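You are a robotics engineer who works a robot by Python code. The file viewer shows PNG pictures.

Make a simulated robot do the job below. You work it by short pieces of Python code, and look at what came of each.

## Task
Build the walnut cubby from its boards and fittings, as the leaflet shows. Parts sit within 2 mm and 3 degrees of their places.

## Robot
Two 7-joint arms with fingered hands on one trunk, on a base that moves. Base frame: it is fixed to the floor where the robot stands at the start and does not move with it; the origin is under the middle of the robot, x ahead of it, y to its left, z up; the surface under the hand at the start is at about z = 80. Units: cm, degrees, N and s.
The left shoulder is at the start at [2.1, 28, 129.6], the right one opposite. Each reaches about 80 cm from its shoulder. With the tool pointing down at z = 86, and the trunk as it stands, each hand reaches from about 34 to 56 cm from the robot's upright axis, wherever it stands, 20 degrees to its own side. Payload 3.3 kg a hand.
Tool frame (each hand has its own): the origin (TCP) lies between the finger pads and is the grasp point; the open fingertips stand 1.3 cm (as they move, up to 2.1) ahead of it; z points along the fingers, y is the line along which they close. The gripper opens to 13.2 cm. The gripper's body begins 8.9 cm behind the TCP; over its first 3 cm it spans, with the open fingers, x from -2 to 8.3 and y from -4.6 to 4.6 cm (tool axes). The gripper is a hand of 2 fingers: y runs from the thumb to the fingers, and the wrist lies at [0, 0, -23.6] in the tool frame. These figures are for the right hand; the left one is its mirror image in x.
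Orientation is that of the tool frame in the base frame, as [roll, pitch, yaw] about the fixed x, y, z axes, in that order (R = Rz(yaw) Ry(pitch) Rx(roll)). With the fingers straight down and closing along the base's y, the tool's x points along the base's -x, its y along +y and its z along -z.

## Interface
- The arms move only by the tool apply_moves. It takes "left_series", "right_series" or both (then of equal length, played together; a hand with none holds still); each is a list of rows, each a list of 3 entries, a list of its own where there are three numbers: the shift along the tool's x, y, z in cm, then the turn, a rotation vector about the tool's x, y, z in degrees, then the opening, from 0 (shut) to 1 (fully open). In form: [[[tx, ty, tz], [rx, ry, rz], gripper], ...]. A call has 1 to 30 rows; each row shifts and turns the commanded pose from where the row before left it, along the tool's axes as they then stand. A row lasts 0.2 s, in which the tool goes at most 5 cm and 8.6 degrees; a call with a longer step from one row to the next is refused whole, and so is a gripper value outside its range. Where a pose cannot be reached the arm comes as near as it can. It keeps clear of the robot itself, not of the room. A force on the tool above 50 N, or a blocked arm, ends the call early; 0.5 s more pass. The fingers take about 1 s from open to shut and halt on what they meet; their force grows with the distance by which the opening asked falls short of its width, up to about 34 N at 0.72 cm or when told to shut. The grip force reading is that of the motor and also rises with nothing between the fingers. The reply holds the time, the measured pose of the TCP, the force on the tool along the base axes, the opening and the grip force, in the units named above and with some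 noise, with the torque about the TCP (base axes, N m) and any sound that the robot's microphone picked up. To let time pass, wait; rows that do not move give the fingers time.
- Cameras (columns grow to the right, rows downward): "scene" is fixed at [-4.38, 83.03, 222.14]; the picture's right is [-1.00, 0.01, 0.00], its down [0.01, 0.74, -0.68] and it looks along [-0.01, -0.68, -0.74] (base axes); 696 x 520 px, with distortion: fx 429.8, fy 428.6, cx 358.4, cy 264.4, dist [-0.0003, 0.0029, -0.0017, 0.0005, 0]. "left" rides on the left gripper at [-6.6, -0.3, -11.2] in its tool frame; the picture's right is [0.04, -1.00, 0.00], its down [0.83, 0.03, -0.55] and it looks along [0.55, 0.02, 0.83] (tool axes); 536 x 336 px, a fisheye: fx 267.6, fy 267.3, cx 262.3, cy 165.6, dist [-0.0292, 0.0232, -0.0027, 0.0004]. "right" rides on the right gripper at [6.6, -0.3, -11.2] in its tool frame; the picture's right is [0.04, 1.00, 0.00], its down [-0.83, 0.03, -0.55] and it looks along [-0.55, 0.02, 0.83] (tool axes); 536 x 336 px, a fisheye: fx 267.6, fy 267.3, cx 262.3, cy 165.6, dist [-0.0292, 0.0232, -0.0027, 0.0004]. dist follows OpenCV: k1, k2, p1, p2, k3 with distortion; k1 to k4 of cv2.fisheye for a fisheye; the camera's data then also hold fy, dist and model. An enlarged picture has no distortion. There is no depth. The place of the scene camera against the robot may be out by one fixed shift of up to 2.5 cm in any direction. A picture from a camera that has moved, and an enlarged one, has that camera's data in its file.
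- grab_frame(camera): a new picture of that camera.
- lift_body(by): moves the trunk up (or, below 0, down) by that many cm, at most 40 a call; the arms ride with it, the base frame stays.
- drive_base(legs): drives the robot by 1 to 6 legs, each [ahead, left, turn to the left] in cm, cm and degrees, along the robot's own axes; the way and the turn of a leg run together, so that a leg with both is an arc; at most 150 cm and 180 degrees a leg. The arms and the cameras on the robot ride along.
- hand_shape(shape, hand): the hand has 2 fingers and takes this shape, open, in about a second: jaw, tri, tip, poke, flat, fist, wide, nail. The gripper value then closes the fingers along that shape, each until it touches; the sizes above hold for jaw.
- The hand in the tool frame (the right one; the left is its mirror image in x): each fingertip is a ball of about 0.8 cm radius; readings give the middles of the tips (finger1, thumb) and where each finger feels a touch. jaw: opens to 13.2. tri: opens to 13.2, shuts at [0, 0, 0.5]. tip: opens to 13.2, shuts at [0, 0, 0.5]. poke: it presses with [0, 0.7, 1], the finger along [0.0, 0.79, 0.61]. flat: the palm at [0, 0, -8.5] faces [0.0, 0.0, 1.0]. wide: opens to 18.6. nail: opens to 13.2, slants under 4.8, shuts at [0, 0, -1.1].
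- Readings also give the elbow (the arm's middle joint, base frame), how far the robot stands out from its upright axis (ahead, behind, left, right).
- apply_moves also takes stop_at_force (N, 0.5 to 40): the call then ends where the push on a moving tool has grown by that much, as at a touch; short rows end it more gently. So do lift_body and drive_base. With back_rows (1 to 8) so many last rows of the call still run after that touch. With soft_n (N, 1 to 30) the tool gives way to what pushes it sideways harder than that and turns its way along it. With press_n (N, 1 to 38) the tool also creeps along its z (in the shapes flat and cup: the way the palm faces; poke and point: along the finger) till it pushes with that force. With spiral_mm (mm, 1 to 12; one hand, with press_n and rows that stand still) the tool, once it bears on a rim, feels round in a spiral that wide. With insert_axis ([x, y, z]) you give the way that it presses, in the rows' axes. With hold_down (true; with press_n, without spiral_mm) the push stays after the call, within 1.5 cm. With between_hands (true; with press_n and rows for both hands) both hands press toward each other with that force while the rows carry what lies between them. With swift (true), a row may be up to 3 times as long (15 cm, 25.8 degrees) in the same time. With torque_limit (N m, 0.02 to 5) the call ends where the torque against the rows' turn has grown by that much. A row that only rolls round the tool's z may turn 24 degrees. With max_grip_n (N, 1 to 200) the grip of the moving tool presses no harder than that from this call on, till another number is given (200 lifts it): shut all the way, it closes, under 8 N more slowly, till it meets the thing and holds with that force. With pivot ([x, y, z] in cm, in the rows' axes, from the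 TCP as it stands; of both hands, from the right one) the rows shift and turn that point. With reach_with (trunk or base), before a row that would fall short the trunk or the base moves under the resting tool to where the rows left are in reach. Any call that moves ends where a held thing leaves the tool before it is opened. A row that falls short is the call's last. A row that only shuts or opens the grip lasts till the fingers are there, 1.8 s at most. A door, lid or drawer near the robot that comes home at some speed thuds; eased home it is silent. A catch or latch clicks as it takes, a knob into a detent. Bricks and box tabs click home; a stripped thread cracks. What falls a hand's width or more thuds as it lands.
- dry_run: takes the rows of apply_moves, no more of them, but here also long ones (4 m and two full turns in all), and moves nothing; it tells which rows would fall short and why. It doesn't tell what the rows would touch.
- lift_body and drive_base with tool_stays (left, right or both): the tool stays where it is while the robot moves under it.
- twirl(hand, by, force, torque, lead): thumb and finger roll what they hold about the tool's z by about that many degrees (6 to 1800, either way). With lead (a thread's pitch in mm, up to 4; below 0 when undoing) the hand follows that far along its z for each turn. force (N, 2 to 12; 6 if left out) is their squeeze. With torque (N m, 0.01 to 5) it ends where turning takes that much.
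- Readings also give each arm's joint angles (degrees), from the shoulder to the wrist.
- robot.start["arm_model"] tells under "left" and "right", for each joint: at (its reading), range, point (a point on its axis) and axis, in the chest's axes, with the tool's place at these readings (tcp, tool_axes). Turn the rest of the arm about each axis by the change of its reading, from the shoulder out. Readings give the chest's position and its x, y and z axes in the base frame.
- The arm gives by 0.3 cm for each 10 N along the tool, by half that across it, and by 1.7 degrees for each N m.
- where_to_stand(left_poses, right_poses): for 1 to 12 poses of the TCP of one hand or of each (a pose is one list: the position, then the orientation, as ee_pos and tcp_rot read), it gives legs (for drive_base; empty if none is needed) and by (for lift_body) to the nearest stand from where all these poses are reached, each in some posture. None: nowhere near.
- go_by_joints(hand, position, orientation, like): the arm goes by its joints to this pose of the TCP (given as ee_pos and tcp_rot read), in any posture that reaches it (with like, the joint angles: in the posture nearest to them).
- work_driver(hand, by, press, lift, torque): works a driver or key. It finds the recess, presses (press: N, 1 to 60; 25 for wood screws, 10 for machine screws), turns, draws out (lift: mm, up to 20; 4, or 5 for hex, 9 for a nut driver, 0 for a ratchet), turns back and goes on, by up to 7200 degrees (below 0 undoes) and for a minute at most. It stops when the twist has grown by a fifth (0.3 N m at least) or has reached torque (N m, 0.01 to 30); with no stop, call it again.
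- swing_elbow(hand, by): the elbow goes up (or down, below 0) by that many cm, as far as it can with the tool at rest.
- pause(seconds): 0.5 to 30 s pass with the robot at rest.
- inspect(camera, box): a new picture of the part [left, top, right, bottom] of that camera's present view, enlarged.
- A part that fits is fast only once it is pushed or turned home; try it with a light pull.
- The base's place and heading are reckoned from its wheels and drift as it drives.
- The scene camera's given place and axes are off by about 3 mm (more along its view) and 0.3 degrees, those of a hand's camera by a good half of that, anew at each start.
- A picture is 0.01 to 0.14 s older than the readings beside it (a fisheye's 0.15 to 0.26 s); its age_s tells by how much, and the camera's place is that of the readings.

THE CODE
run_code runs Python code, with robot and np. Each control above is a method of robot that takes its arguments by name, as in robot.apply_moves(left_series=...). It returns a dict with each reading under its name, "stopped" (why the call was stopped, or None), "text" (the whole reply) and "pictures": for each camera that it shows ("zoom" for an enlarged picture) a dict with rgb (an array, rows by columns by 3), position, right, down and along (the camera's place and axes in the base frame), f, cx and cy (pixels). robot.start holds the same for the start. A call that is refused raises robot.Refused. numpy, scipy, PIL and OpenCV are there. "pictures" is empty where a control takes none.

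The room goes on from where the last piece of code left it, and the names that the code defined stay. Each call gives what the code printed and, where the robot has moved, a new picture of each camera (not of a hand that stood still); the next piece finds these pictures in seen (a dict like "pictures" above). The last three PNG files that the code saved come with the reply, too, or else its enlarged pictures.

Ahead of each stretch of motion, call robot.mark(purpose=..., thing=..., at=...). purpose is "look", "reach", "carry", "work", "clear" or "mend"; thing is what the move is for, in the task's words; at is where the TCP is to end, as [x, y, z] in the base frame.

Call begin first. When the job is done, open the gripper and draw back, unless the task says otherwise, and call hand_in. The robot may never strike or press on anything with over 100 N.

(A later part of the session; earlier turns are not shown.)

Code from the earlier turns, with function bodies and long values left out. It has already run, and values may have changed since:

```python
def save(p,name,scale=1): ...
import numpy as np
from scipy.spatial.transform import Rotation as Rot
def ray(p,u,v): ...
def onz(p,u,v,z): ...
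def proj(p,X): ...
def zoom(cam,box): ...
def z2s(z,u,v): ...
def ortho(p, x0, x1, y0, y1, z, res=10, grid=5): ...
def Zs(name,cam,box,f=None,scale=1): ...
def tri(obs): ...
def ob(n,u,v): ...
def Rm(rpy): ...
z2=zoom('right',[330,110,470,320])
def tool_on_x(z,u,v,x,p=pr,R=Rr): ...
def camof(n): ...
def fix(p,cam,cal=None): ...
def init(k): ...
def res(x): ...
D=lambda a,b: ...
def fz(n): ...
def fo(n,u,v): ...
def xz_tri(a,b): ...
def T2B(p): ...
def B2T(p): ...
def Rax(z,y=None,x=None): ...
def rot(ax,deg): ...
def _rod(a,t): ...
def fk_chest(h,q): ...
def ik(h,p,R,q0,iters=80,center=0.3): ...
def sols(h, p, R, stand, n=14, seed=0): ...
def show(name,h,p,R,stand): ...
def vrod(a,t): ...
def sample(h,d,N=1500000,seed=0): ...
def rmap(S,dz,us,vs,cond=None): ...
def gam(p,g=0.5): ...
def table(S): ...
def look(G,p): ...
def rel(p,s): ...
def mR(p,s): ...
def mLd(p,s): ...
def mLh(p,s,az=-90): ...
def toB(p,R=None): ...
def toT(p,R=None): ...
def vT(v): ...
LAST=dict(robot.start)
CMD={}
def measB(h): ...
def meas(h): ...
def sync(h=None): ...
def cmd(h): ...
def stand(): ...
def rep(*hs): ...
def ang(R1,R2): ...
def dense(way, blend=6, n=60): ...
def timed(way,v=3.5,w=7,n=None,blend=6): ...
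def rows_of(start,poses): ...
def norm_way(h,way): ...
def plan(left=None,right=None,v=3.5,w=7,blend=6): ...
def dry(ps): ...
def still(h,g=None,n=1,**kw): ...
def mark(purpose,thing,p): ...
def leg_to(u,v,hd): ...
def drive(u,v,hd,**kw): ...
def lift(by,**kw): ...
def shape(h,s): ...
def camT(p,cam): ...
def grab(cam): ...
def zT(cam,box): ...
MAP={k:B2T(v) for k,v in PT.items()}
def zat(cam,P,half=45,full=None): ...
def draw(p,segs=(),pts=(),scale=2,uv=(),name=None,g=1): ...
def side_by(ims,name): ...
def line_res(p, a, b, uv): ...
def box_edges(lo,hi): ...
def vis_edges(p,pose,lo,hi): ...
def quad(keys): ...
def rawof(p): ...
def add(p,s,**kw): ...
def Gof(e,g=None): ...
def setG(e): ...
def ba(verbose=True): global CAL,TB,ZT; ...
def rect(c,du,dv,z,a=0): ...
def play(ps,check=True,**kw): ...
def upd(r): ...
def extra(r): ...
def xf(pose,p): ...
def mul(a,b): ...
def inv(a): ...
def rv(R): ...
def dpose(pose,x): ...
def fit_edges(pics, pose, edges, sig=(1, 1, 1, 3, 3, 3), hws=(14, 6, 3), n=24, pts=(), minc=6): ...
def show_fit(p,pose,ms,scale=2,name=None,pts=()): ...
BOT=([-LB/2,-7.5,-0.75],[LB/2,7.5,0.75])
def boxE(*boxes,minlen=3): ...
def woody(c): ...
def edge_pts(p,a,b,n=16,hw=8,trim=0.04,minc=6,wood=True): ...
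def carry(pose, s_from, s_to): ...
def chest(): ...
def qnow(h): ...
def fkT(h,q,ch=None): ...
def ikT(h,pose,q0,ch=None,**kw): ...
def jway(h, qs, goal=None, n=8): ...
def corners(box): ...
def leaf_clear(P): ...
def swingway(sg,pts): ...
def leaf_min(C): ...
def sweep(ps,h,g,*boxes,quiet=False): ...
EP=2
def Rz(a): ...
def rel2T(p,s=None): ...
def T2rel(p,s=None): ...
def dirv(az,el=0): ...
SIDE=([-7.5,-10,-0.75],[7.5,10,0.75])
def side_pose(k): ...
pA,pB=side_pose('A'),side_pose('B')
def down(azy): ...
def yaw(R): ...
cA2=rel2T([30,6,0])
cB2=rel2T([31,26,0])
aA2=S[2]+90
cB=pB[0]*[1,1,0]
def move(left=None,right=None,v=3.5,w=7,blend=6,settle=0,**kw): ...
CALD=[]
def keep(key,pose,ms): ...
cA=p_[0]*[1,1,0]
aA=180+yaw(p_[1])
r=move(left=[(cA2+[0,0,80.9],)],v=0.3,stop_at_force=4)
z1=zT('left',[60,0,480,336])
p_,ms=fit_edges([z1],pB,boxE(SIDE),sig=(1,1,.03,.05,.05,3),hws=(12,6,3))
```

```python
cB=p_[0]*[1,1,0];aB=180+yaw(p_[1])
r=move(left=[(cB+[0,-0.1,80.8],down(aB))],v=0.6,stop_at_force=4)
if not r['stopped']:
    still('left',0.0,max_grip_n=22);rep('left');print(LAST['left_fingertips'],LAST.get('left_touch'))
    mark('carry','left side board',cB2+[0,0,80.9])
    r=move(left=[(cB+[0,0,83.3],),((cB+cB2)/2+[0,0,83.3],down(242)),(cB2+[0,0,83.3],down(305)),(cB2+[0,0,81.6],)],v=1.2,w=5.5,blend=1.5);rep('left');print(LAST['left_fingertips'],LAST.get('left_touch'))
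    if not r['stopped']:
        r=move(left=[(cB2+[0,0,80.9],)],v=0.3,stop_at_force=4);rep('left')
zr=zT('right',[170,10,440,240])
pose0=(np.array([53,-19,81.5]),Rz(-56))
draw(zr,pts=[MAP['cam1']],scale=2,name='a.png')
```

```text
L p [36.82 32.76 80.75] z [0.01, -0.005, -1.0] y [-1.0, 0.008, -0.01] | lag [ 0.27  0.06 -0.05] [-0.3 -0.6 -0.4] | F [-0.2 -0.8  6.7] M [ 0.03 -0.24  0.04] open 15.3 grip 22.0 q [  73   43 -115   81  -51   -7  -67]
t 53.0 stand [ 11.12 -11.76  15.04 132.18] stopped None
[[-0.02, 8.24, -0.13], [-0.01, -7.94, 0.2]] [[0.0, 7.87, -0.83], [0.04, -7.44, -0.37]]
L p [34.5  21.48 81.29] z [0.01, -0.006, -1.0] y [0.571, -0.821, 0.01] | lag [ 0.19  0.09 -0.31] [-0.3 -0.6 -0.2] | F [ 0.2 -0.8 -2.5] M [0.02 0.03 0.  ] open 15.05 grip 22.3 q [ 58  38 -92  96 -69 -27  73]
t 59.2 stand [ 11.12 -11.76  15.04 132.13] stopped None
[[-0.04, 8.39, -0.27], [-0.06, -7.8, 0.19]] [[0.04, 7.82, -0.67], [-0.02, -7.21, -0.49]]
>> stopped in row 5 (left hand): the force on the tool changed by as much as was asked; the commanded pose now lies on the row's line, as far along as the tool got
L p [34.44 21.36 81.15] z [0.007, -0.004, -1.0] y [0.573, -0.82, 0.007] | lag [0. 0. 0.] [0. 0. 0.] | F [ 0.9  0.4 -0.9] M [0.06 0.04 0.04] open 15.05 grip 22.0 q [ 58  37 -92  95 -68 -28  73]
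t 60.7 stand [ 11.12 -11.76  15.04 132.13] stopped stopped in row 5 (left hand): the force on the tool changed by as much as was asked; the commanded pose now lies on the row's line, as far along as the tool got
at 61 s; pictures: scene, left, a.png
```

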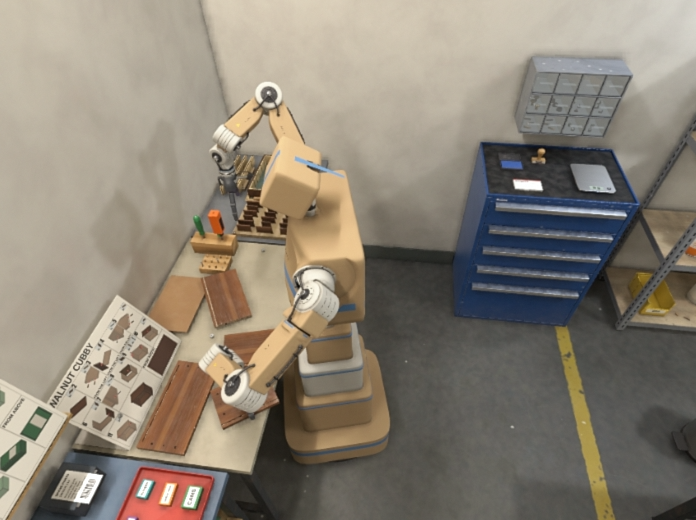

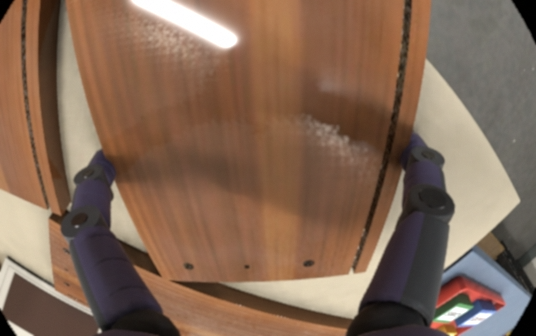

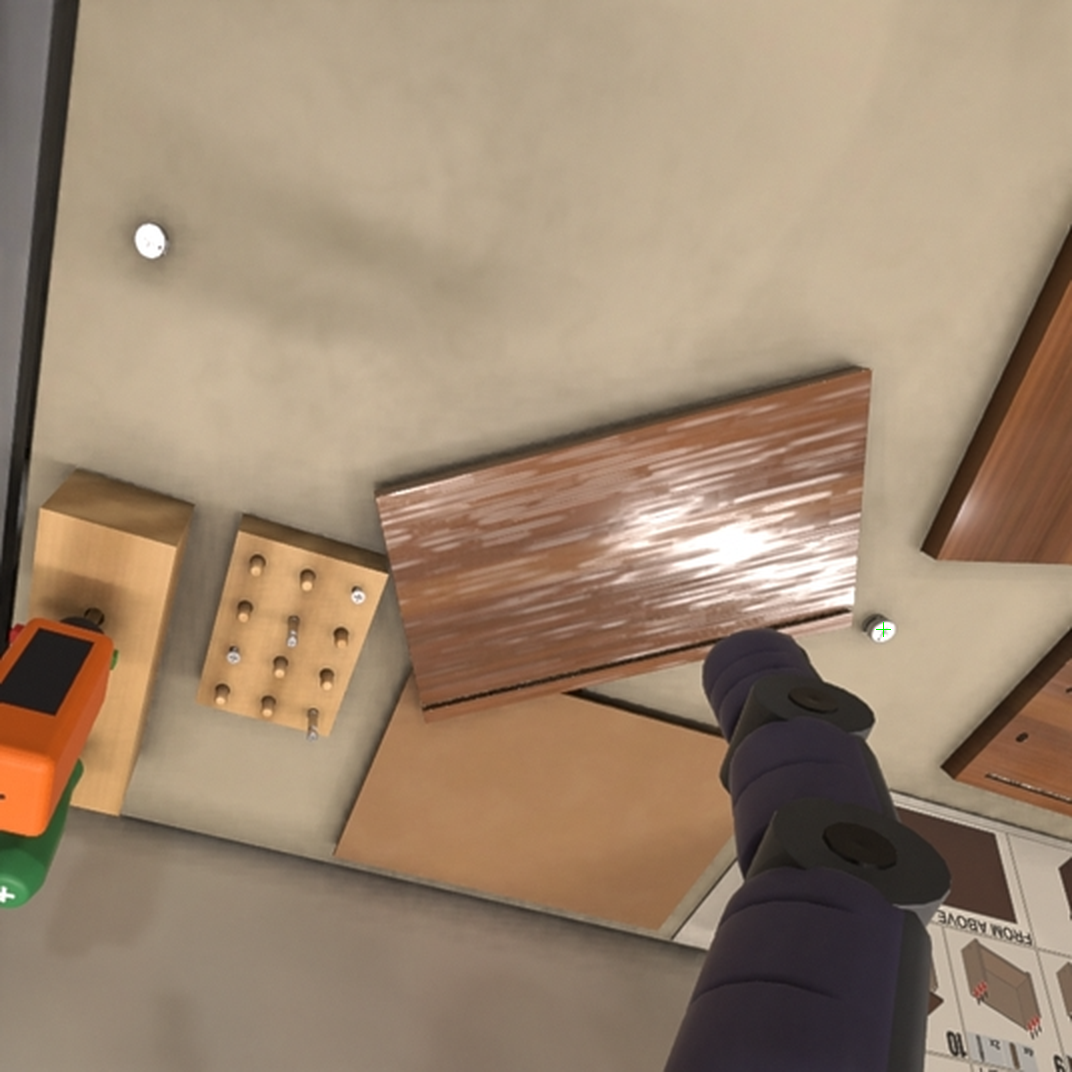

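```python
z1=zT('left',[60,0,480,336])
pB2,ms=fit_edges([z1],(cB2+[0,0,80.8],Rz(125)),boxE(SIDE),sig=(1,1,.5,2,2,3),hws=(12,6,3))
print([xf(pB2,c) for c in corners(SIDE)[1::2]],MAP['T_c1'],MAP['T_c4'])
zc=zT('left',[110,225,220,320])
side_by([show_fit(z1,pB2,ms,1.2),draw(zc,scale=1.2)],'a.png')
zs=zT('scene',[190,255,275,335])
c4=[onz(zr,u/2,v/2,z) for u,v,z in[(377,499,81.5),(871,373,81.5),(850,626,82),(427,723,83)]];print(c4)
X=(c4[0]+c4[3]-c4[1]-c4[2]);Y=(c4[2]+c4[3]-c4[0]-c4[1]);X/=np.linalg.norm(X);Zc=np.cross(X,Y);R0=Rax(Zc,x=X)
pBo,ms=fit_edges([zr,zs],(np.mean(c4,0)-0.75*R0[:,2],R0),boxE(BOT),hws=(10,6,3));print(pBo[0],pBo[1],[xf(pBo,c) for c in corners(BOT)[::2]])
side_by([show_fit(zr,pBo,ms,1.2),show_fit(zs,pBo,ms,1.2)],'b.png')
```

```text
fit: d [ 0.15 -0.4   0.31 -1.21 -0.99  0.15] sd [0.03 0.03 0.01 0.16 0.13 0.07] inliers 73/73
[array([46.94, 20.63, 82.08]), array([30.58,  9.12, 82.04]), array([38.31, 32.89, 81.67]), array([21.95, 21.38, 81.63])] [47.16 10.59 81.53] [47.71 42.55 81.54]
[array([ 56.46, -35.59,  81.5 ]), array([ 42.36, -12.97,  81.5 ]), array([55.07, -4.93, 82.  ]), array([ 69.08, -27.78,  83.  ])]
fit: d [-0.41 -0.32  0.54 -0.97 -0.56 -0.19] sd [0.01 0.01 0.02 0.09 0.14 0.05] inliers 170/223
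[ 55.38 -20.62  81.8 ] [[ 0.52  0.85 -0.08]
 [-0.85  0.52 -0.  ]
 [ 0.04  0.07  1.  ]] [array([ 42.07, -13.14,  80.04]), array([54.8 , -5.28, 81.03]), array([ 56.08, -35.96,  81.06]), array([ 68.81, -28.1 ,  82.06])]
at 61 s; pictures: a.png, b.png
```

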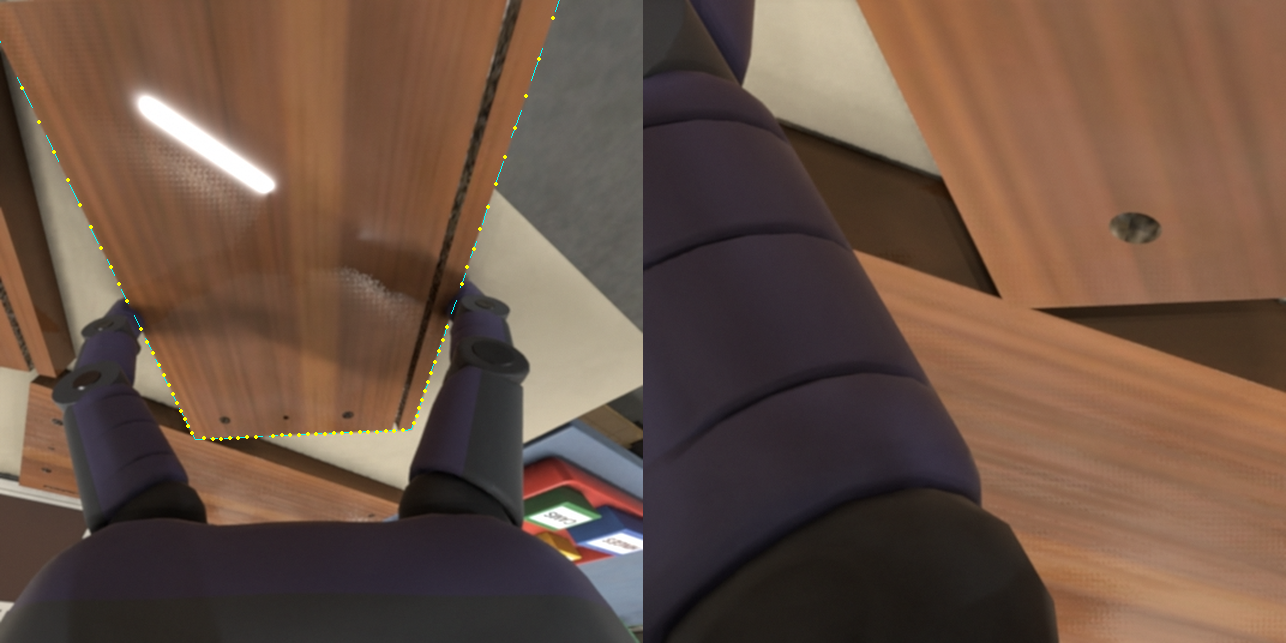

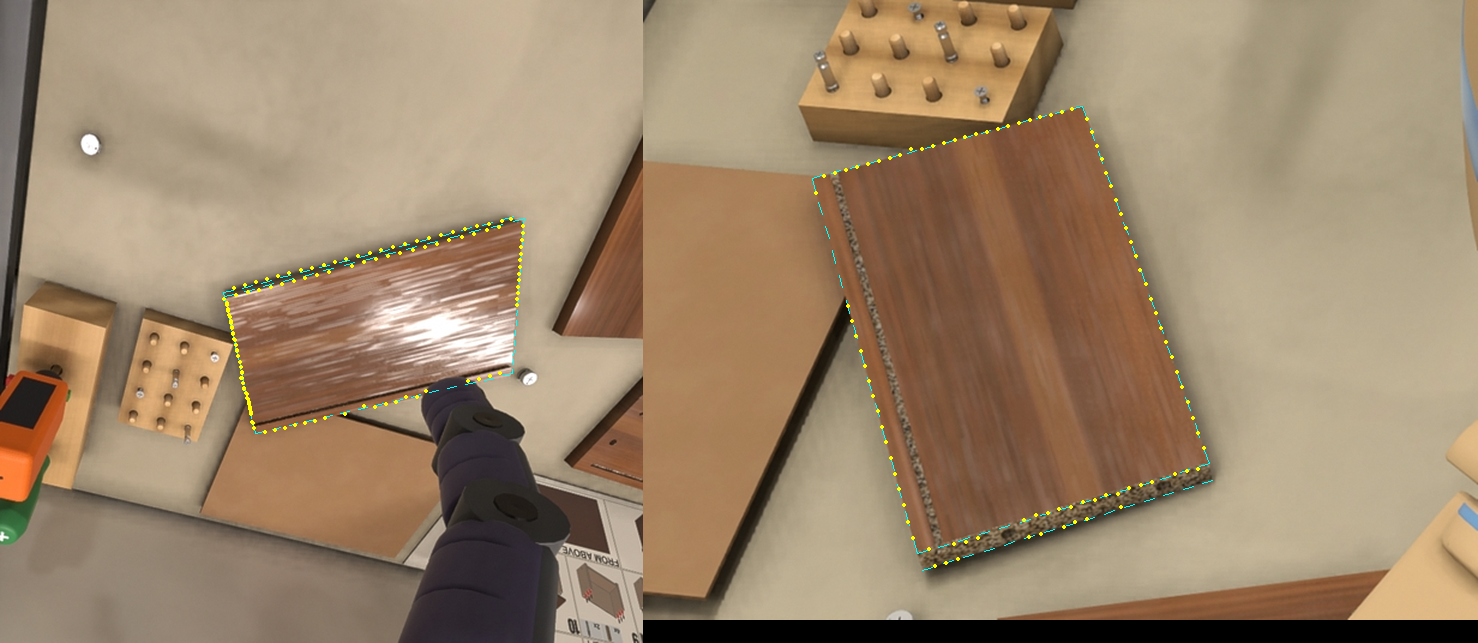

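```python
mark('carry','left side board',cB2+[-0.8,0,80.9])
move(left=[(cB2+[-0.8,0,81.1],),(cB2+[-0.8,0,80.9],)],v=0.4,blend=0.2)
mark('clear','left side board',[38,16,96])
still('left',0.88,max_grip_n=200)
S=stand();e1=dirv(S[2]);e2=dirv(S[2]+90);ez=np.array([0,0,1.])
cH=rel2T([36,-13.5,89.5])            # where the bottom's middle is handed over
RHl=Rax(-e2,x=e1)
move(left=[(cB2+[-0.8,0,86],),([38,13,97],Rax(-e2*0.5-ez,x=e1),0.7)],blend=3)
lift(-5)
shape('left','jaw');shape('right','wide');rep()
Rg=Rax(-pBo[1][:,2],y=pBo[1][:,1]);pg=xf(pBo,[0,0,-0.3])
preL=cH-4.4*e1+e2*(0.7+10)
ps=plan(left=[(preL+[0,0,2],RHl,0.4),(preL,)],right=[(pg+[-1,-3,12],Rg,0.89),(pg-3.8*Rg[:,2],)]);dry(ps)
```

```text
L p [38.   13.12 91.76] z [0.111, -0.431, -0.896] y [0.231, -0.865, 0.445] | lag [ 0.03 -0.01 -0.04] [ 0.1  0.  -0. ] | F [-0.   0.2  0.5] M [-0.02 -0.    0.  ] open 13.1 grip 0.0 q [ 59  46 -64 115 -77  -6  60]
R p [ 49.65 -40.79 110.19] z [-0.002, -0.0, -1.0] y [-0.261, 0.965, 0.0] | lag [ 0.04 -0.02 -0.14] [0. 0. 0.] | F [ 0.5 -0.9 -0.4] M [-0.    0.01 -0.01] open 18.43 grip 0.0 q [-15 138  18 126 -55  33  62]
t 68.8 stand [ 11.12 -11.76  15.04 127.12] stopped None
dry(15): right hand would fall short: row 10, 11, 12, 13, 14, 15 (row 10: joint 1, 2 at its end (1 is at the shoulder); short by 0.8 cm and 2.0 degrees; another posture of the arm reaches the last pose; with reach_with the robot looks for a place from which the rows are in reach)
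left fingertips at the last pose, as now bent (base frame): [[41.3, -12.7, 96.9], [41.4, -12.6, 82.0]]
right fingertips at the last pose, as now bent (base frame): [[61.3, -23.9, 87.4], [42.8, -32.2, 86.1]]
at 69 s; pictures: scene, right, left
```

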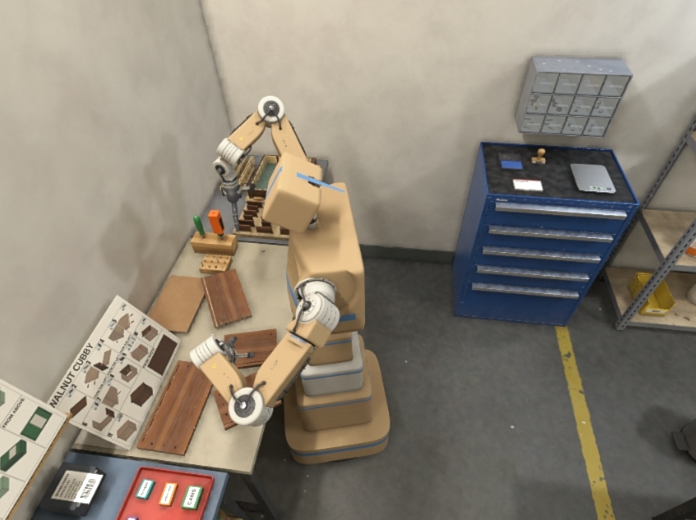

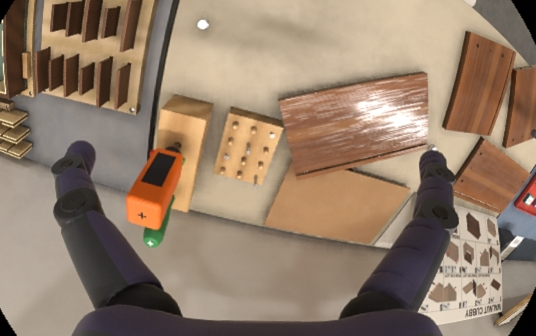

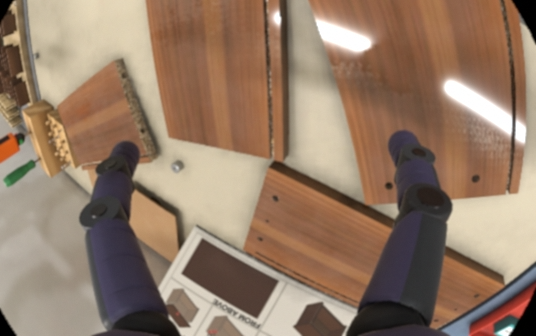

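```python
S=stand()
show('grip','right',pg,Rg,S); show('hand','right',cH,down(105),S)
for P in([52,-24,103],[50,-30,108]):
    P=np.array(P,float);ss=sols('right',P,Rg,S)
    for q,m,el in ss[:2]:
        print(P,np.round(q),round(m))
        for t in np.linspace(0,1,7):
            (p,R),pts=fkT('right',qnow('right')*(1-t)+q*t);print('    ',p,R[:,2],'wrist',pts[5],'elbow',pts[3])
```

```text
grip 
     [ 73  21 -99  79 -71 -17 130] margin 13 elbow [ 48. -39. 119.]
     [  17   -5   -5   88  -22 -103   11] margin 12 elbow [ 30. -32. 100.]
hand 
     [  93   12 -113   95  -67    1   83] margin 17 elbow [ 49. -34. 128.]
[ 52. -24. 103.] [ 117.   30. -113.  115.  -72.   13.  157.] 12
     [ 49.21 -40.63 110.59] [ 0. -0. -1.] wrist [ 49.18 -40.62 134.22] elbow [ 33.51 -53.75 148.08]
     [ 49.81 -45.34 109.55] [ 0.1   0.23 -0.97] wrist [ 47.5  -50.83 132.41] elbow [ 28.03 -62.08 142.06]
     [ 49.58 -42.25 105.33] [ 0.1   0.47 -0.88] wrist [ 47.32 -53.44 126.02] elbow [ 27.66 -65.82 132.87]
     [ 49.17 -33.4  102.39] [-0.02  0.63 -0.78] wrist [ 49.66 -48.18 120.83] elbow [ 32.73 -64.49 125.51]
     [ 47.6  -24.56 101.52] [-0.18  0.59 -0.78] wrist [ 51.76 -38.61 120.06] elbow [ 40.37 -59.05 123.89]
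     [ 47.1  -20.91 100.95] [-0.19  0.36 -0.91] wrist [ 51.62 -29.48 122.5 ] elbow [ 46.24 -51.39 128.88]
     [ 51.99 -23.95 102.52] [ 0.06 -0.   -1.  ] wrist [ 50.49 -23.92 126.1 ] elbow [ 46.87 -43.4  138.12]
[ 50. -30. 108.] [ 130.   41. -116.  126.  -75.   21.  155.] 9
     [ 49.21 -40.63 110.59] [ 0. -0. -1.] wrist [ 49.18 -40.62 134.22] elbow [ 33.51 -53.75 148.08]
     [ 48.94 -45.46 110.41] [ 0.09  0.21 -0.97] wrist [ 46.71 -50.49 133.39] elbow [ 27.25 -61.78 142.9 ]
     [ 48.14 -42.65 107.24] [ 0.1   0.45 -0.89] wrist [ 45.88 -53.34 128.2 ] elbow [ 26.17 -65.83 134.41]
     [ 47.52 -34.83 105.3 ] [-0.01  0.61 -0.79] wrist [ 47.75 -49.17 124.08] elbow [ 30.66 -65.42 127.63]
     [ 46.18 -27.59 105.11] [-0.15  0.58 -0.8 ] wrist [ 49.69 -41.29 124.04] elbow [ 37.81 -61.47 126.51]
     [ 46.02 -25.5  105.21] [-0.16  0.36 -0.92] wrist [ 49.72 -33.92 126.98] elbow [ 43.16 -55.66 131.89]
     [ 50.07 -29.94 107.56] [ 0.06 -0.   -1.  ] wrist [ 48.57 -29.91 131.14] elbow [ 43.09 -49.68 141.36]
[ 50. -30. 108.] [-41. 143.  50. 126. -62.  22. 156.] 4
     [ 49.21 -40.63 110.59] [ 0. -0. -1.] wrist [ 49.18 -40.62 134.22] elbow [ 33.51 -53.75 148.08]
     [ 49.69 -39.17 110.17] [ 0.01 -0.02 -1.  ] wrist [ 49.36 -38.73 133.8 ] elbow [ 34.89 -52.85 147.81]
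     [ 50.05 -37.57 109.7 ] [ 0.03 -0.03 -1.  ] wrist [ 49.42 -36.86 133.31] elbow [ 36.25 -51.95 147.42]
     [ 50.28 -35.83 109.19] [ 0.04 -0.03 -1.  ] wrist [ 49.37 -35.03 132.79] elbow [ 37.58 -51.06 146.91]
     [ 50.36 -33.96 108.64] [ 0.05 -0.03 -1.  ] wrist [ 49.21 -33.25 132.24] elbow [ 38.87 -50.19 146.27]
     [ 50.29 -31.99 108.1 ] [ 0.06 -0.02 -1.  ] wrist [ 48.93 -31.54 131.68] elbow [ 40.12 -49.33 145.52]
     [ 50.07 -29.94 107.56] [ 0.06 -0.   -1.  ] wrist [ 48.57 -29.91 131.14] elbow [ 41.31 -48.49 144.65]
at 69 s; pictures: none, as the robot has not moved
```

```python
def gojoint(h,p,R,like):
    pb,Rb=toB(p,R)
    r=upd(robot.go_by_joints(hand=h,position=[float(x) for x in pb],orientation=[float(x) for x in Rot.from_matrix(Rb).as_euler('xyz',degrees=True)],like=[float(x) for x in like]));extra(r);sync(h)
    if not r['stopped'] and np.linalg.norm(meas(h)[0]-p)<0.5: CMD[h]=(pb,Rb)
    return r
mark('mend','bottom board',pg)
gojoint('right',np.array([53,-23,100]),Rg,[112,28,-111,110,-72,10,152]);rep('right')
move(left=[(preL+[0,0,2],RHl,0.4),(preL,)],right=[(pg-3.8*Rg[:,2],Rg,0.89)],settle=2);rep()
z1=zT('right',[60,0,480,336]);z2=zT('left',[100,40,440,300])
p_,ms=fit_edges([z1,z2],pBo,boxE(BOT),hws=(12,6,3));side_by([show_fit(z1,p_,ms,1.2),show_fit(z2,p_,ms,1.2)],'a.png')
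```

```text
Traceback (most recent call last):
  File "code52", line 8, in <module>
    gojoint('right',np.array([53,-23,100]),Rg,[112,28,-111,110,-72,10,152]);rep('right')
    ~~~~~~~^^^^^^^^^^^^^^^^^^^^^^^^^^^^^^^^^^^^^^^^^^^^^^^^^^^^^^^^^^^^^^^^
  File "code52", line 4, in gojoint
    r=upd(robot.go_by_joints(hand=h,position=[float(x) for x in pb],orientation=[float(x) for x in Rot.from_matrix(Rb).as_euler('xyz',degrees=True)],like=[float(x) for x in like]));extra(r);sync(h)
          ~~~~~~~~~~~~~~~~~~^^^^^^^^^^^^^^^^^^^^^^^^^^^^^^^^^^^^^^^^^^^^^^^^^^^^^^^^^^^^^^^^^^^^^^^^^^^^^^^^^^^^^^^^^^^^^^^^^^^^^^^^^^^^^^^^^^^^^^^^^^^^^^^^^^^^^^^^^^^^^^^^^^^^^^^
Refused: it found no way there; nothing moved
at 69 s; pictures: scene
```

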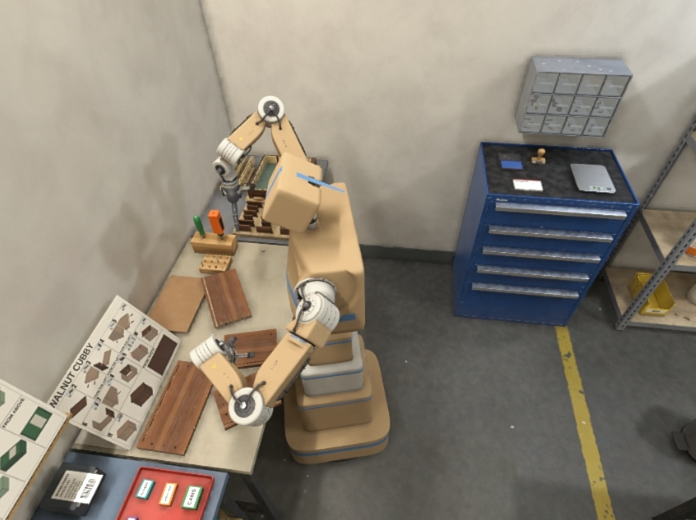

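```python
done=False
for P,R in(([52,-24,104],down(50)),([50,-26,106],down(70)),([52,-26,96],down(50)),([48,-28,108],down(105)),([54,-30,104],down(90))):
    P=np.array(P,float);q,e,m=ikT('right',(P,R),[112,28,-111,110,-72,10,120]);print(P,np.round(q),round(m))
    try: gojoint('right',P,R,q);done=True;break
    except robot.Refused as ex: print(ex)
rep('right')
```

```text
[ 52. -24. 104.] [ 120.   29. -115.  111.  -71.   20.  135.] 13
it found no way there; nothing moved
[ 50. -26. 106.] [ 125.   33. -116.  119.  -71.   22.  118.] 13
it found no way there; nothing moved
[ 52. -26.  96.] [ 106.   33. -114.  111.  -71.    6.  131.] 13
it found no way there; nothing moved
[ 48. -28. 108.] [ 131.   37. -115.  126.  -72.   26.   85.] 12
it found no way there; nothing moved
[ 54. -30. 104.] [ 122.   39. -119.  111.  -73.   19.   84.] 11
it found no way there; nothing moved
R p [ 49.65 -40.79 110.19] z [-0.002, -0.0, -1.0] y [-0.261, 0.965, 0.0] | lag [ 0.04 -0.02 -0.14] [0. 0. 0.] | F [ 0.5 -0.9 -0.4] M [-0.    0.01 -0.01] open 18.43 grip 0.0 q [-15 138  18 126 -55  33  62]
t 68.8 stand [ 11.12 -11.76  15.04 127.12] stopped None
at 69 s; pictures: scene
```

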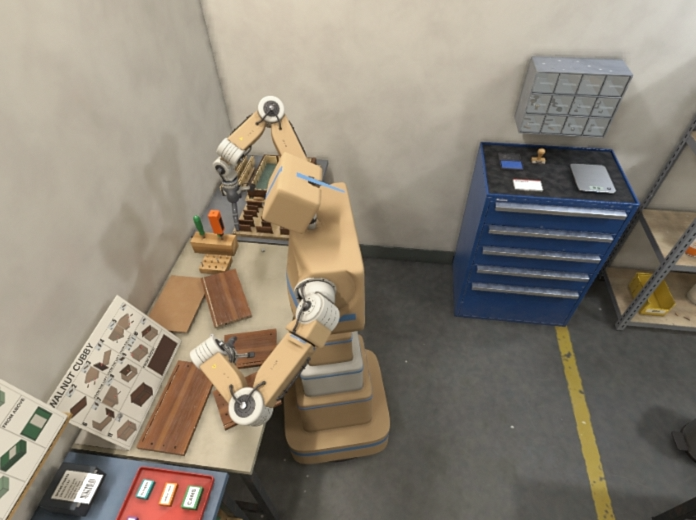

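```python
q,e,m=ikT('right',(np.array([52,-24,100.]),Rg),[112,28,-111,110,-72,10,150])
for mid in(None,[45,88,-50,118,-55,25,105],[40,80,-45,110,-45,20,100],[30,70,-50,110,-40,20,100]):
    way=jway('right',([mid] if mid else[])+[q],(np.array([52,-24,100.]),Rg),n=4 if mid else 8)+[(pg-3.8*Rg[:,2],Rg),(pg,Rg)]
    print(mid,[np.round(w[0]).tolist() for w in way[1:8:2]]);dry(plan(right=way,v=3,w=7))
```

```text
None [[50.0, -45.0, 107.0], [49.0, -34.0, 101.0], [47.0, -22.0, 99.0], [52.0, -24.0, 100.0]]
dry(29): every row is in reach
right fingertips at the last pose, as now bent (base frame): [[61.6, -23.9, 83.6], [43.1, -32.2, 82.3]]
[45, 88, -50, 118, -55, 25, 105] [[50.0, -46.0, 107.0], [50.0, -35.0, 101.0], [47.0, -22.0, 99.0], [52.0, -24.0, 100.0]]
dry(31): every row is in reach
right fingertips at the last pose, as now bent (base frame): [[61.6, -23.9, 83.6], [43.1, -32.2, 82.3]]
[40, 80, -45, 110, -45, 20, 100] [[57.0, -43.0, 107.0], [57.0, -28.0, 102.0], [50.0, -15.0, 100.0], [52.0, -24.0, 100.0]]
dry(34): every row is in reach
right fingertips at the last pose, as now bent (base frame): [[61.6, -24.0, 83.6], [43.1, -32.3, 82.3]]
[30, 70, -50, 110, -40, 20, 100] [[53.0, -39.0, 100.0], [48.0, -21.0, 95.0], [42.0, -12.0, 95.0], [52.0, -24.0, 100.0]]
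dry(35): right hand would fall short: row 14, 15, 16, 17, 18, 19, 20, 21, 22, 23, 24, 25, 26, 27, 28, 29, 30 (row 14: joint 1 at its end (1 is at the shoulder); short by 1.7 cm and 2.0 degrees; another posture of the arm reaches the last pose; with reach_with the robot looks for a place from which the rows are in reach)
right fingertips at the last pose, as now bent (base frame): [[61.6, -24.0, 83.6], [43.1, -32.3, 82.3]]
at 69 s; pictures: scene
```

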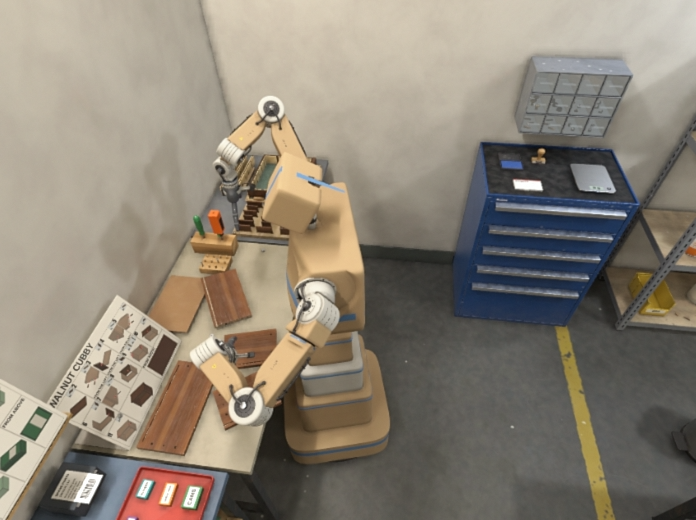

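```python
preL=cH-4.4*e1+e2*18
way=jway('right',[q],(np.array([52,-24,100.]),Rg),n=8)
way=[(p,R,0.89) for p,R in way[:-1]]+[(np.array([52,-23,96.]),Rg),(pg-3.8*Rg[:,2],Rg)]
move(left=[(preL+[0,0,1.5],RHl,0.4),(preL,)],right=way,v=3,w=7,settle=2);rep()
z1=zT('right',[60,0,480,336]);z2=zT('left',[100,40,440,300])
p_,ms=fit_edges([z1],pBo,boxE(BOT),hws=(12,6,3));side_by([show_fit(z1,p_,ms,1.2),draw(z2,[(xf(p_,a),xf(p_,b)) for a,b in boxE(BOT)(z2,p_)],scale=1.2)],'a.png')
```

```text
L p [40.59  0.91 89.66] z [0.261, -0.965, -0.002] y [-0.001, -0.002, 1.0] | lag [0.12 0.12 0.16] [ 0.1 -0.1  0.1] | F [ 0.2 -0.4  1.2] M [ 0.03 -0.03 -0.01] open 5.22 grip 0.1 q [ 30  34 -66  74 -30  48  19]
R p [ 54.99 -20.6   85.34] z [0.075, 0.001, -0.997] y [0.851, 0.521, 0.064] | lag [-0.12  0.03  0.05] [-0.1  0.1 -0.2] | F [ 0.2 -0.2  0.8] M [-0.02 -0.   -0.03] open 16.7 grip 0.1 q [  86   22 -110   91  -67   -9  143]
t 75.4 stand [ 11.12 -11.76  15.04 127.14] stopped None
fit: d [ 0.21 -0.29  0.16  0.04 -0.02 -0.23] sd [0.03 0.05 0.01 0.16 0.22 0.06] inliers 68/69
at 75 s; pictures: scene, right, left, a.png
```

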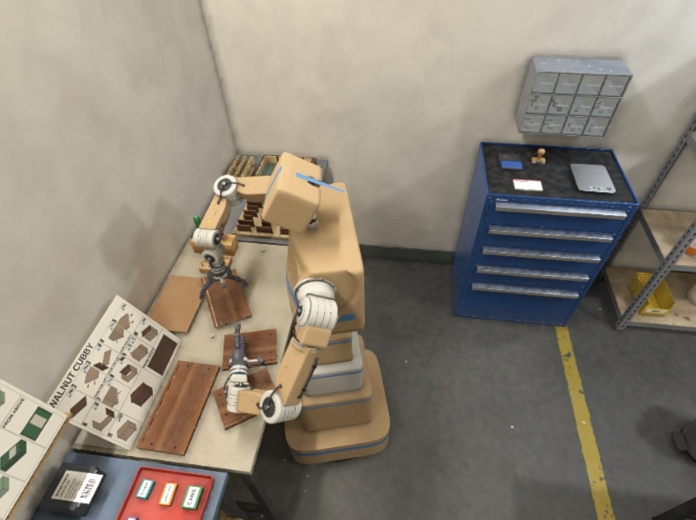

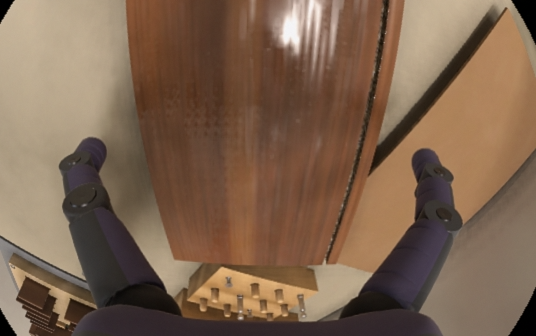

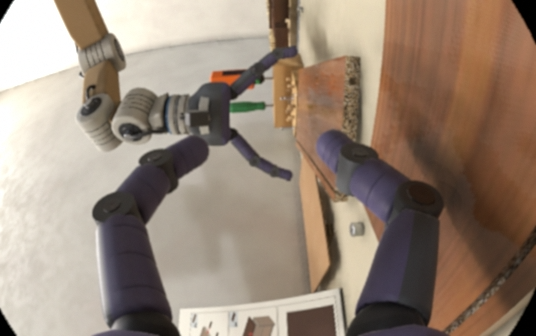

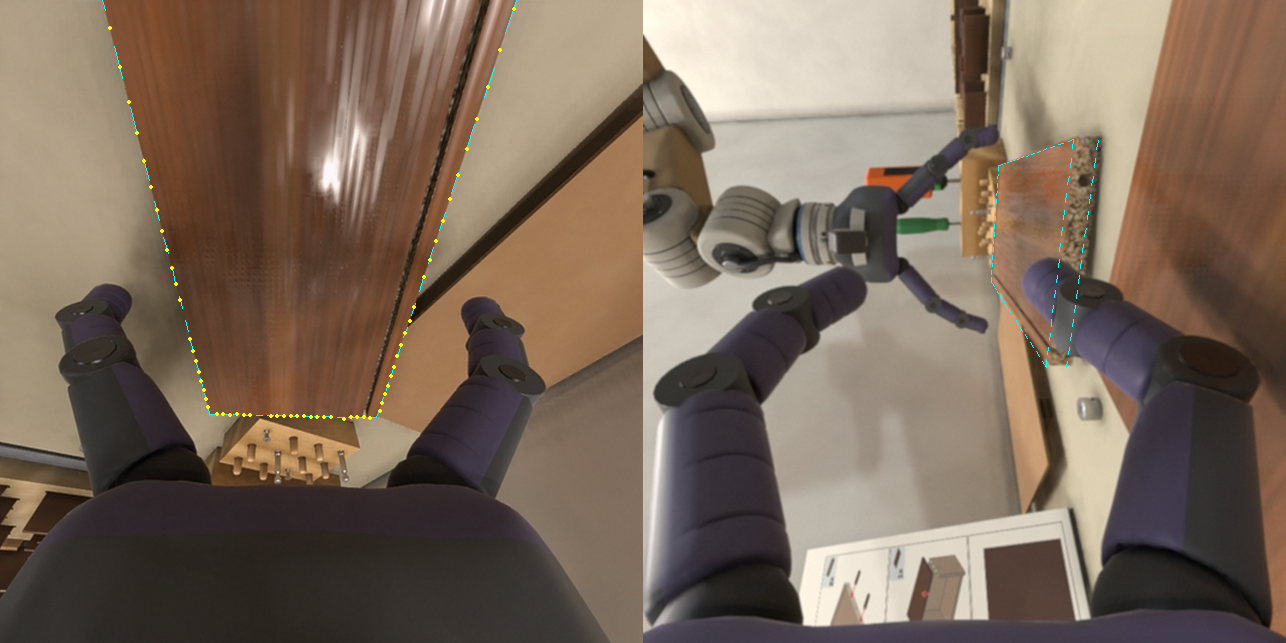

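```python
pBo=((p_[0]+pBo[0])/2,p_[1]);Rg=Rax(-pBo[1][:,2],y=pBo[1][:,1]);pg=xf(pBo,[0,0,-0.3])
r=move(right=[(pg,Rg)],v=0.6,stop_at_force=4);rep('right')
if not r['stopped']:
    still('right',0.0,max_grip_n=22);rep('right');print(LAST['right_fingertips'],LAST.get('right_touch'))
    mark('carry','bottom board',cH-0.3*ez)
    r=move(right=[(pg+[-1.2,1.0,3],down(33)),((pg+cH)/2+[-1,0,0.5],down(65)),(cH-0.3*ez,down(S[2]+90))],v=1.2,w=4,blend=2,settle=2);rep();print(LAST['right_fingertips'],LAST.get('right_touch'))
z1=zT('right',[60,0,480,336]);z2=zT('left',[130,0,420,300]);zs=zT('scene',[190,255,275,345])
p_,ms=fit_edges([z1,z2,zs],(cH,Rax(ez,y=e2)),boxE(BOT),hws=(12,6,3));side_by([show_fit(z,p_,ms,1) for z in(z1,z2,zs)],'a.png');print(p_)
```

```text
R p [ 55.45 -20.89  81.63] z [0.074, -0.002, -0.997] y [0.851, 0.521, 0.063] | lag [-0.06 -0.13  0.05] [-0.2  0.1  0. ] | F [ 0.1 -0.7  0.5] M [0.01 0.   0.  ] open 16.7 grip 0.1 q [  81   20 -112   84  -63  -11  138]
t 77.6 stand [ 11.12 -11.76  15.04 127.14] stopped None
R p [ 55.48 -20.69  81.73] z [0.074, -0.002, -0.997] y [0.851, 0.521, 0.063] | lag [-0.03  0.08  0.15] [-0.2  0.1  0. ] | F [-0.2  0.5  1.5] M [-0.01  0.06 -0.03] open 14.96 grip 21.5 q [  81   20 -112   84  -63  -11  138]
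t 78.9 stand [ 11.12 -11.76  15.04 127.14] stopped None
[[-0.02, 8.06, 0.04], [0.0, -8.09, 0.15]] [[-0.02, 7.52, -0.75], [0.02, -7.49, -0.65]]
L p [40.59  0.93 89.65] z [0.261, -0.965, -0.002] y [-0.001, -0.002, 1.0] | lag [0.12 0.14 0.15] [ 0.1 -0.1  0.1] | F [1.  0.4 0.5] M [-0.04 -0.02  0.  ] open 5.22 grip 0.2 q [ 30  34 -66  74 -30  48  19]
R p [ 49.32 -15.56  89.34] z [-0.001, -0.004, -1.0] y [-0.258, 0.966, -0.003] | lag [-0.07 -0.1   0.14] [-0.2  0.  -0.1] | F [-1.3 -0.2 -3.9] M [-0.    0.01  0.01] open 14.75 grip 22.0 q [  96   12 -115   98  -65    1   86]
t 84.0 stand [ 11.12 -11.76  15.04 127.1 ] stopped None
[[-0.01, 8.02, 0.14], [0.0, -8.09, 0.15]] [[-0.02, 7.53, -0.64], [0.08, -7.48, -0.48]]
fit: d [-0.11 -0.06 -0.3   0.36 -0.63  0.02] sd [0.01 0.01 0.01 0.07 0.04 0.06] inliers 193/215
(array([ 49.28, -15.52,  89.2 ]), array([[ 0.97, -0.26, -0.01],
       [ 0.26,  0.97, -0.01],
       [ 0.01,  0.  ,  1.  ]]))
at 84 s; pictures: scene, right, a.png
```

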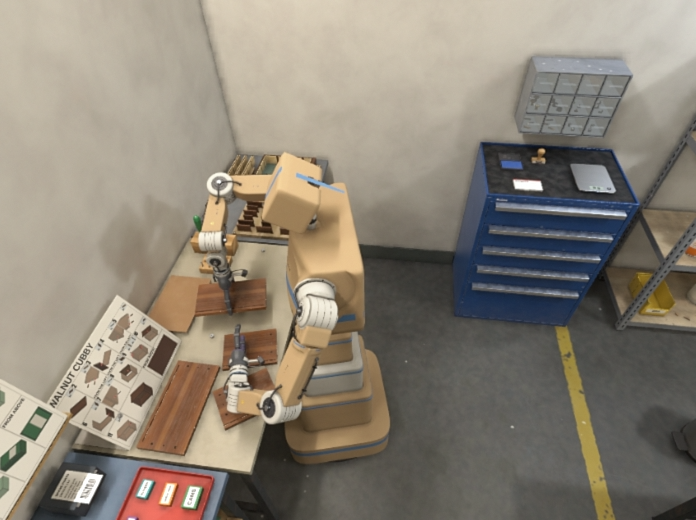

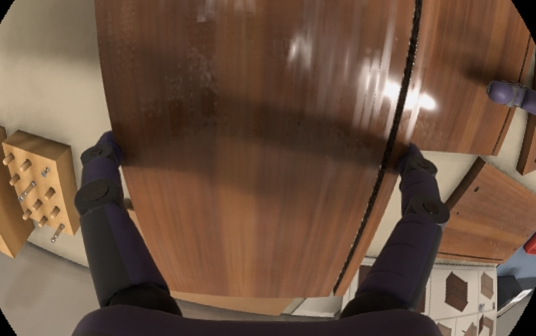

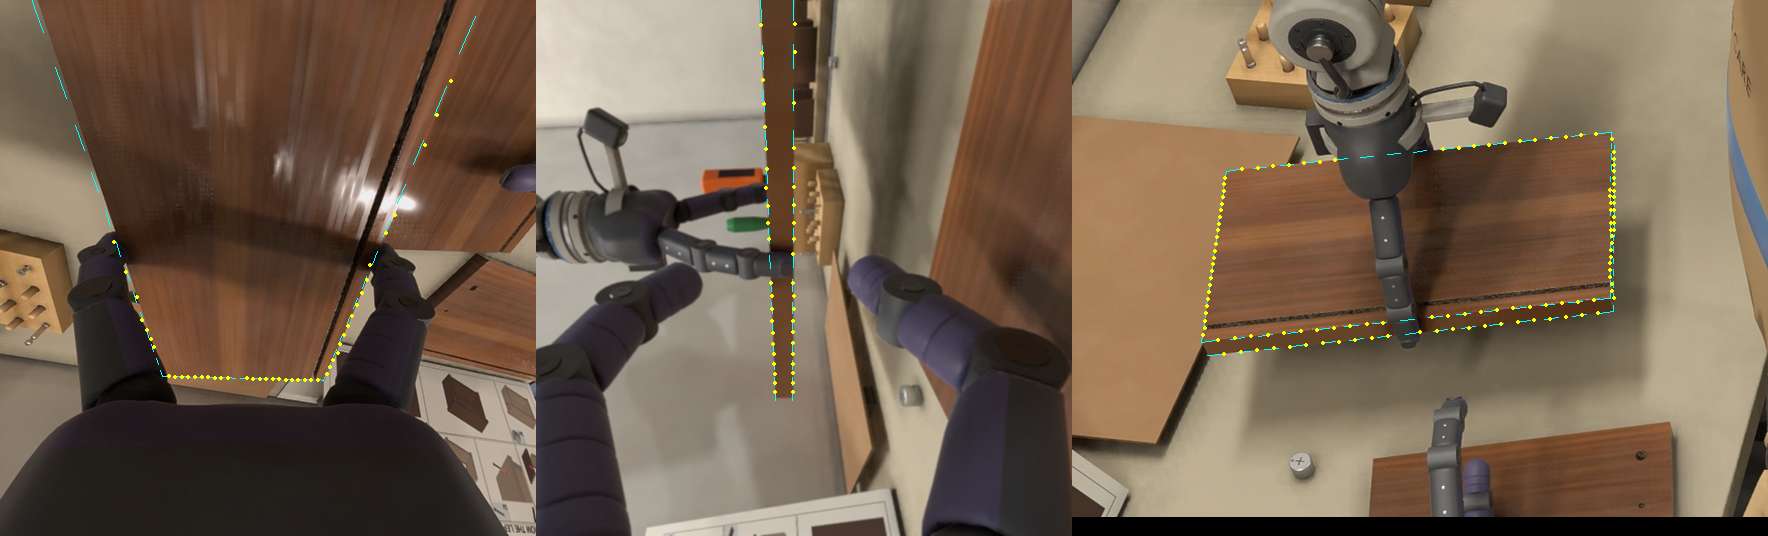

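```python
print(LAST['left_fingertips'])
pBo=p_
pL=xf(pBo,[-4.4,0.85,0]);RL=Rax(-pBo[1][:,1],x=pBo[1][:,0])
mark('reach','bottom board',pL)
r=move(left=[(pL-[0.1,0.1,0.1],RL,0.3)],v=2.2);rep()
r=still('left',0.0,max_grip_n=200);rep();print(LAST['left_fingertips'],LAST.get('left_touch'))
if 1.0<LAST['left_opening']<1.8 and LAST['left_grip_force']>25:
    mark('clear','bottom board',cH+[3,-12,12])
    r=still('right',0.88);rep()
    r=move(right=[(cH+[0,0,4],),(cH+[4,-11,9],None,0.5)],blend=3,settle=1);rep();print(LAST['left_fingertips'],LAST.get('left_touch'))
z1=zT('right',[200,0,536,336]);z2=zT('left',[130,0,420,300]);zs=zT('scene',[190,255,275,345])
p_,ms=fit_edges([z1,z2,zs],pBo,boxE(BOT),hws=(12,6,3));side_by([show_fit(z,p_,ms,1) for z in(z1,z2,zs)],'a.png')
GL_=mul(inv(meas('left')),p_);RGL=np.c_[[1,0,0],[0,0,-1],[0,1,0]].astype(float);print(GL_[0],rv(GL_[1]@RGL.T))
```

```text
[[0.02, 3.39, 0.51], [-0.03, -3.53, 0.56]]
L p [ 44.85 -15.99  89.09] z [0.258, -0.966, 0.002] y [-0.007, -0.0, 1.0] | lag [ 0.14 -0.05  0.04] [-0.4  0.2 -0.1] | F [-0.4 -0.1 -0.6] M [-0.03 -0.03 -0.04] open 4.06 grip 0.0 q [ 32   8 -70  60 -25  36  18]
R p [ 49.41 -15.57  89.22] z [-0.001, -0.004, -1.0] y [-0.258, 0.966, -0.003] | lag [ 0.02 -0.11  0.02] [-0.2  0.  -0.1] | F [-0.   0.2 -4.2] M [ 0.   -0.01 -0.01] open 14.75 grip 21.8 q [  96   11 -115   98  -65    1   86]
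t 86.5 stand [ 11.12 -11.76  15.04 126.97] stopped None
L p [ 44.87 -15.98  89.17] z [0.258, -0.966, -0.005] y [-0.012, -0.009, 1.0] | lag [ 0.15 -0.04  0.12] [ 0.1 -0.1 -0.1] | F [ 1.1 -2.2  0.5] M [-0.06  0.04  0.  ] open 1.06 grip 34.1 q [ 32   8 -70  60 -25  35  18]
R p [ 49.42 -15.53  89.24] z [0.002, 0.0, -1.0] y [-0.255, 0.967, 0.0] | lag [ 0.03 -0.07  0.04] [ 0.  -0.1 -0.3] | F [-0.1  1.2 -2.7] M [ 0.09  0.01 -0.06] open 14.75 grip 21.7 q [  96   12 -115   98  -65    1   86]
t 88.5 stand [ 11.12 -11.76  15.04 126.97] stopped None
[[-0.06, 1.22, 0.49], [0.01, -1.26, 0.4]] [[-0.01, 0.95, 0.47], [-0.06, -0.7, 0.36]]
L p [ 44.92 -15.94  88.86] z [0.26, -0.966, -0.007] y [-0.008, -0.009, 1.0] | lag [ 0.21 -0.   -0.19] [ 0.2  0.2 -0. ] | F [-0.6  1.  -0.3] M [-0.02  0.21  0.03] open 1.06 grip 34.1 q [ 32   8 -70  60 -26  35  18]
R p [ 49.45 -15.53  89.22] z [0.002, -0.001, -1.0] y [-0.256, 0.967, -0.002] | lag [ 0.06 -0.08  0.02] [-0.1 -0.1 -0.2] | F [-1.2 -0.8 -0.3] M [ 0.01 -0.01  0.03] open 16.54 grip 0.0 q [  96   11 -115   98  -65    1   86]
t 89.4 stand [ 11.12 -11.76  15.04 126.97] stopped None
L p [ 44.97 -16.04  89.05] z [0.26, -0.966, -0.007] y [-0.007, -0.009, 1.0] | lag [ 0.25 -0.1  -0.  ] [ 0.2  0.3 -0. ] | F [-1.  -0.2  0.1] M [-0.    0.18 -0.01] open 1.06 grip 34.2 q [ 32   8 -69  61 -26  35  18]
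R p [ 53.31 -26.47  98.72] z [-0.0, 0.0, -1.0] y [-0.258, 0.966, 0.0] | lag [-0.08 -0.02  0.22] [ 0.   0.  -0.1] | F [ 0.  -0.3 -0.6] M [0.01 0.03 0.01] open 9.32 grip 0.0 q [ 111   34 -114  111  -72   11   75]
t 92.2 stand [ 11.12 -11.76  15.04 126.96] stopped None
[[-0.06, 1.22, 0.49], [0.01, -1.26, 0.4]] [[0.02, 0.9, 0.53], [0.06, -0.75, 0.39]]
fit: d [ 0.11  0.01 -0.51  1.25  3.6   0.24] sd [0.01 0.01 0.01 0.07 0.06 0.08] inliers 155/228
[ 4.41 -0.39  0.65] [ 1.93  0.22 -2.95]
at 92 s; pictures: scene, right, left, a.png
```

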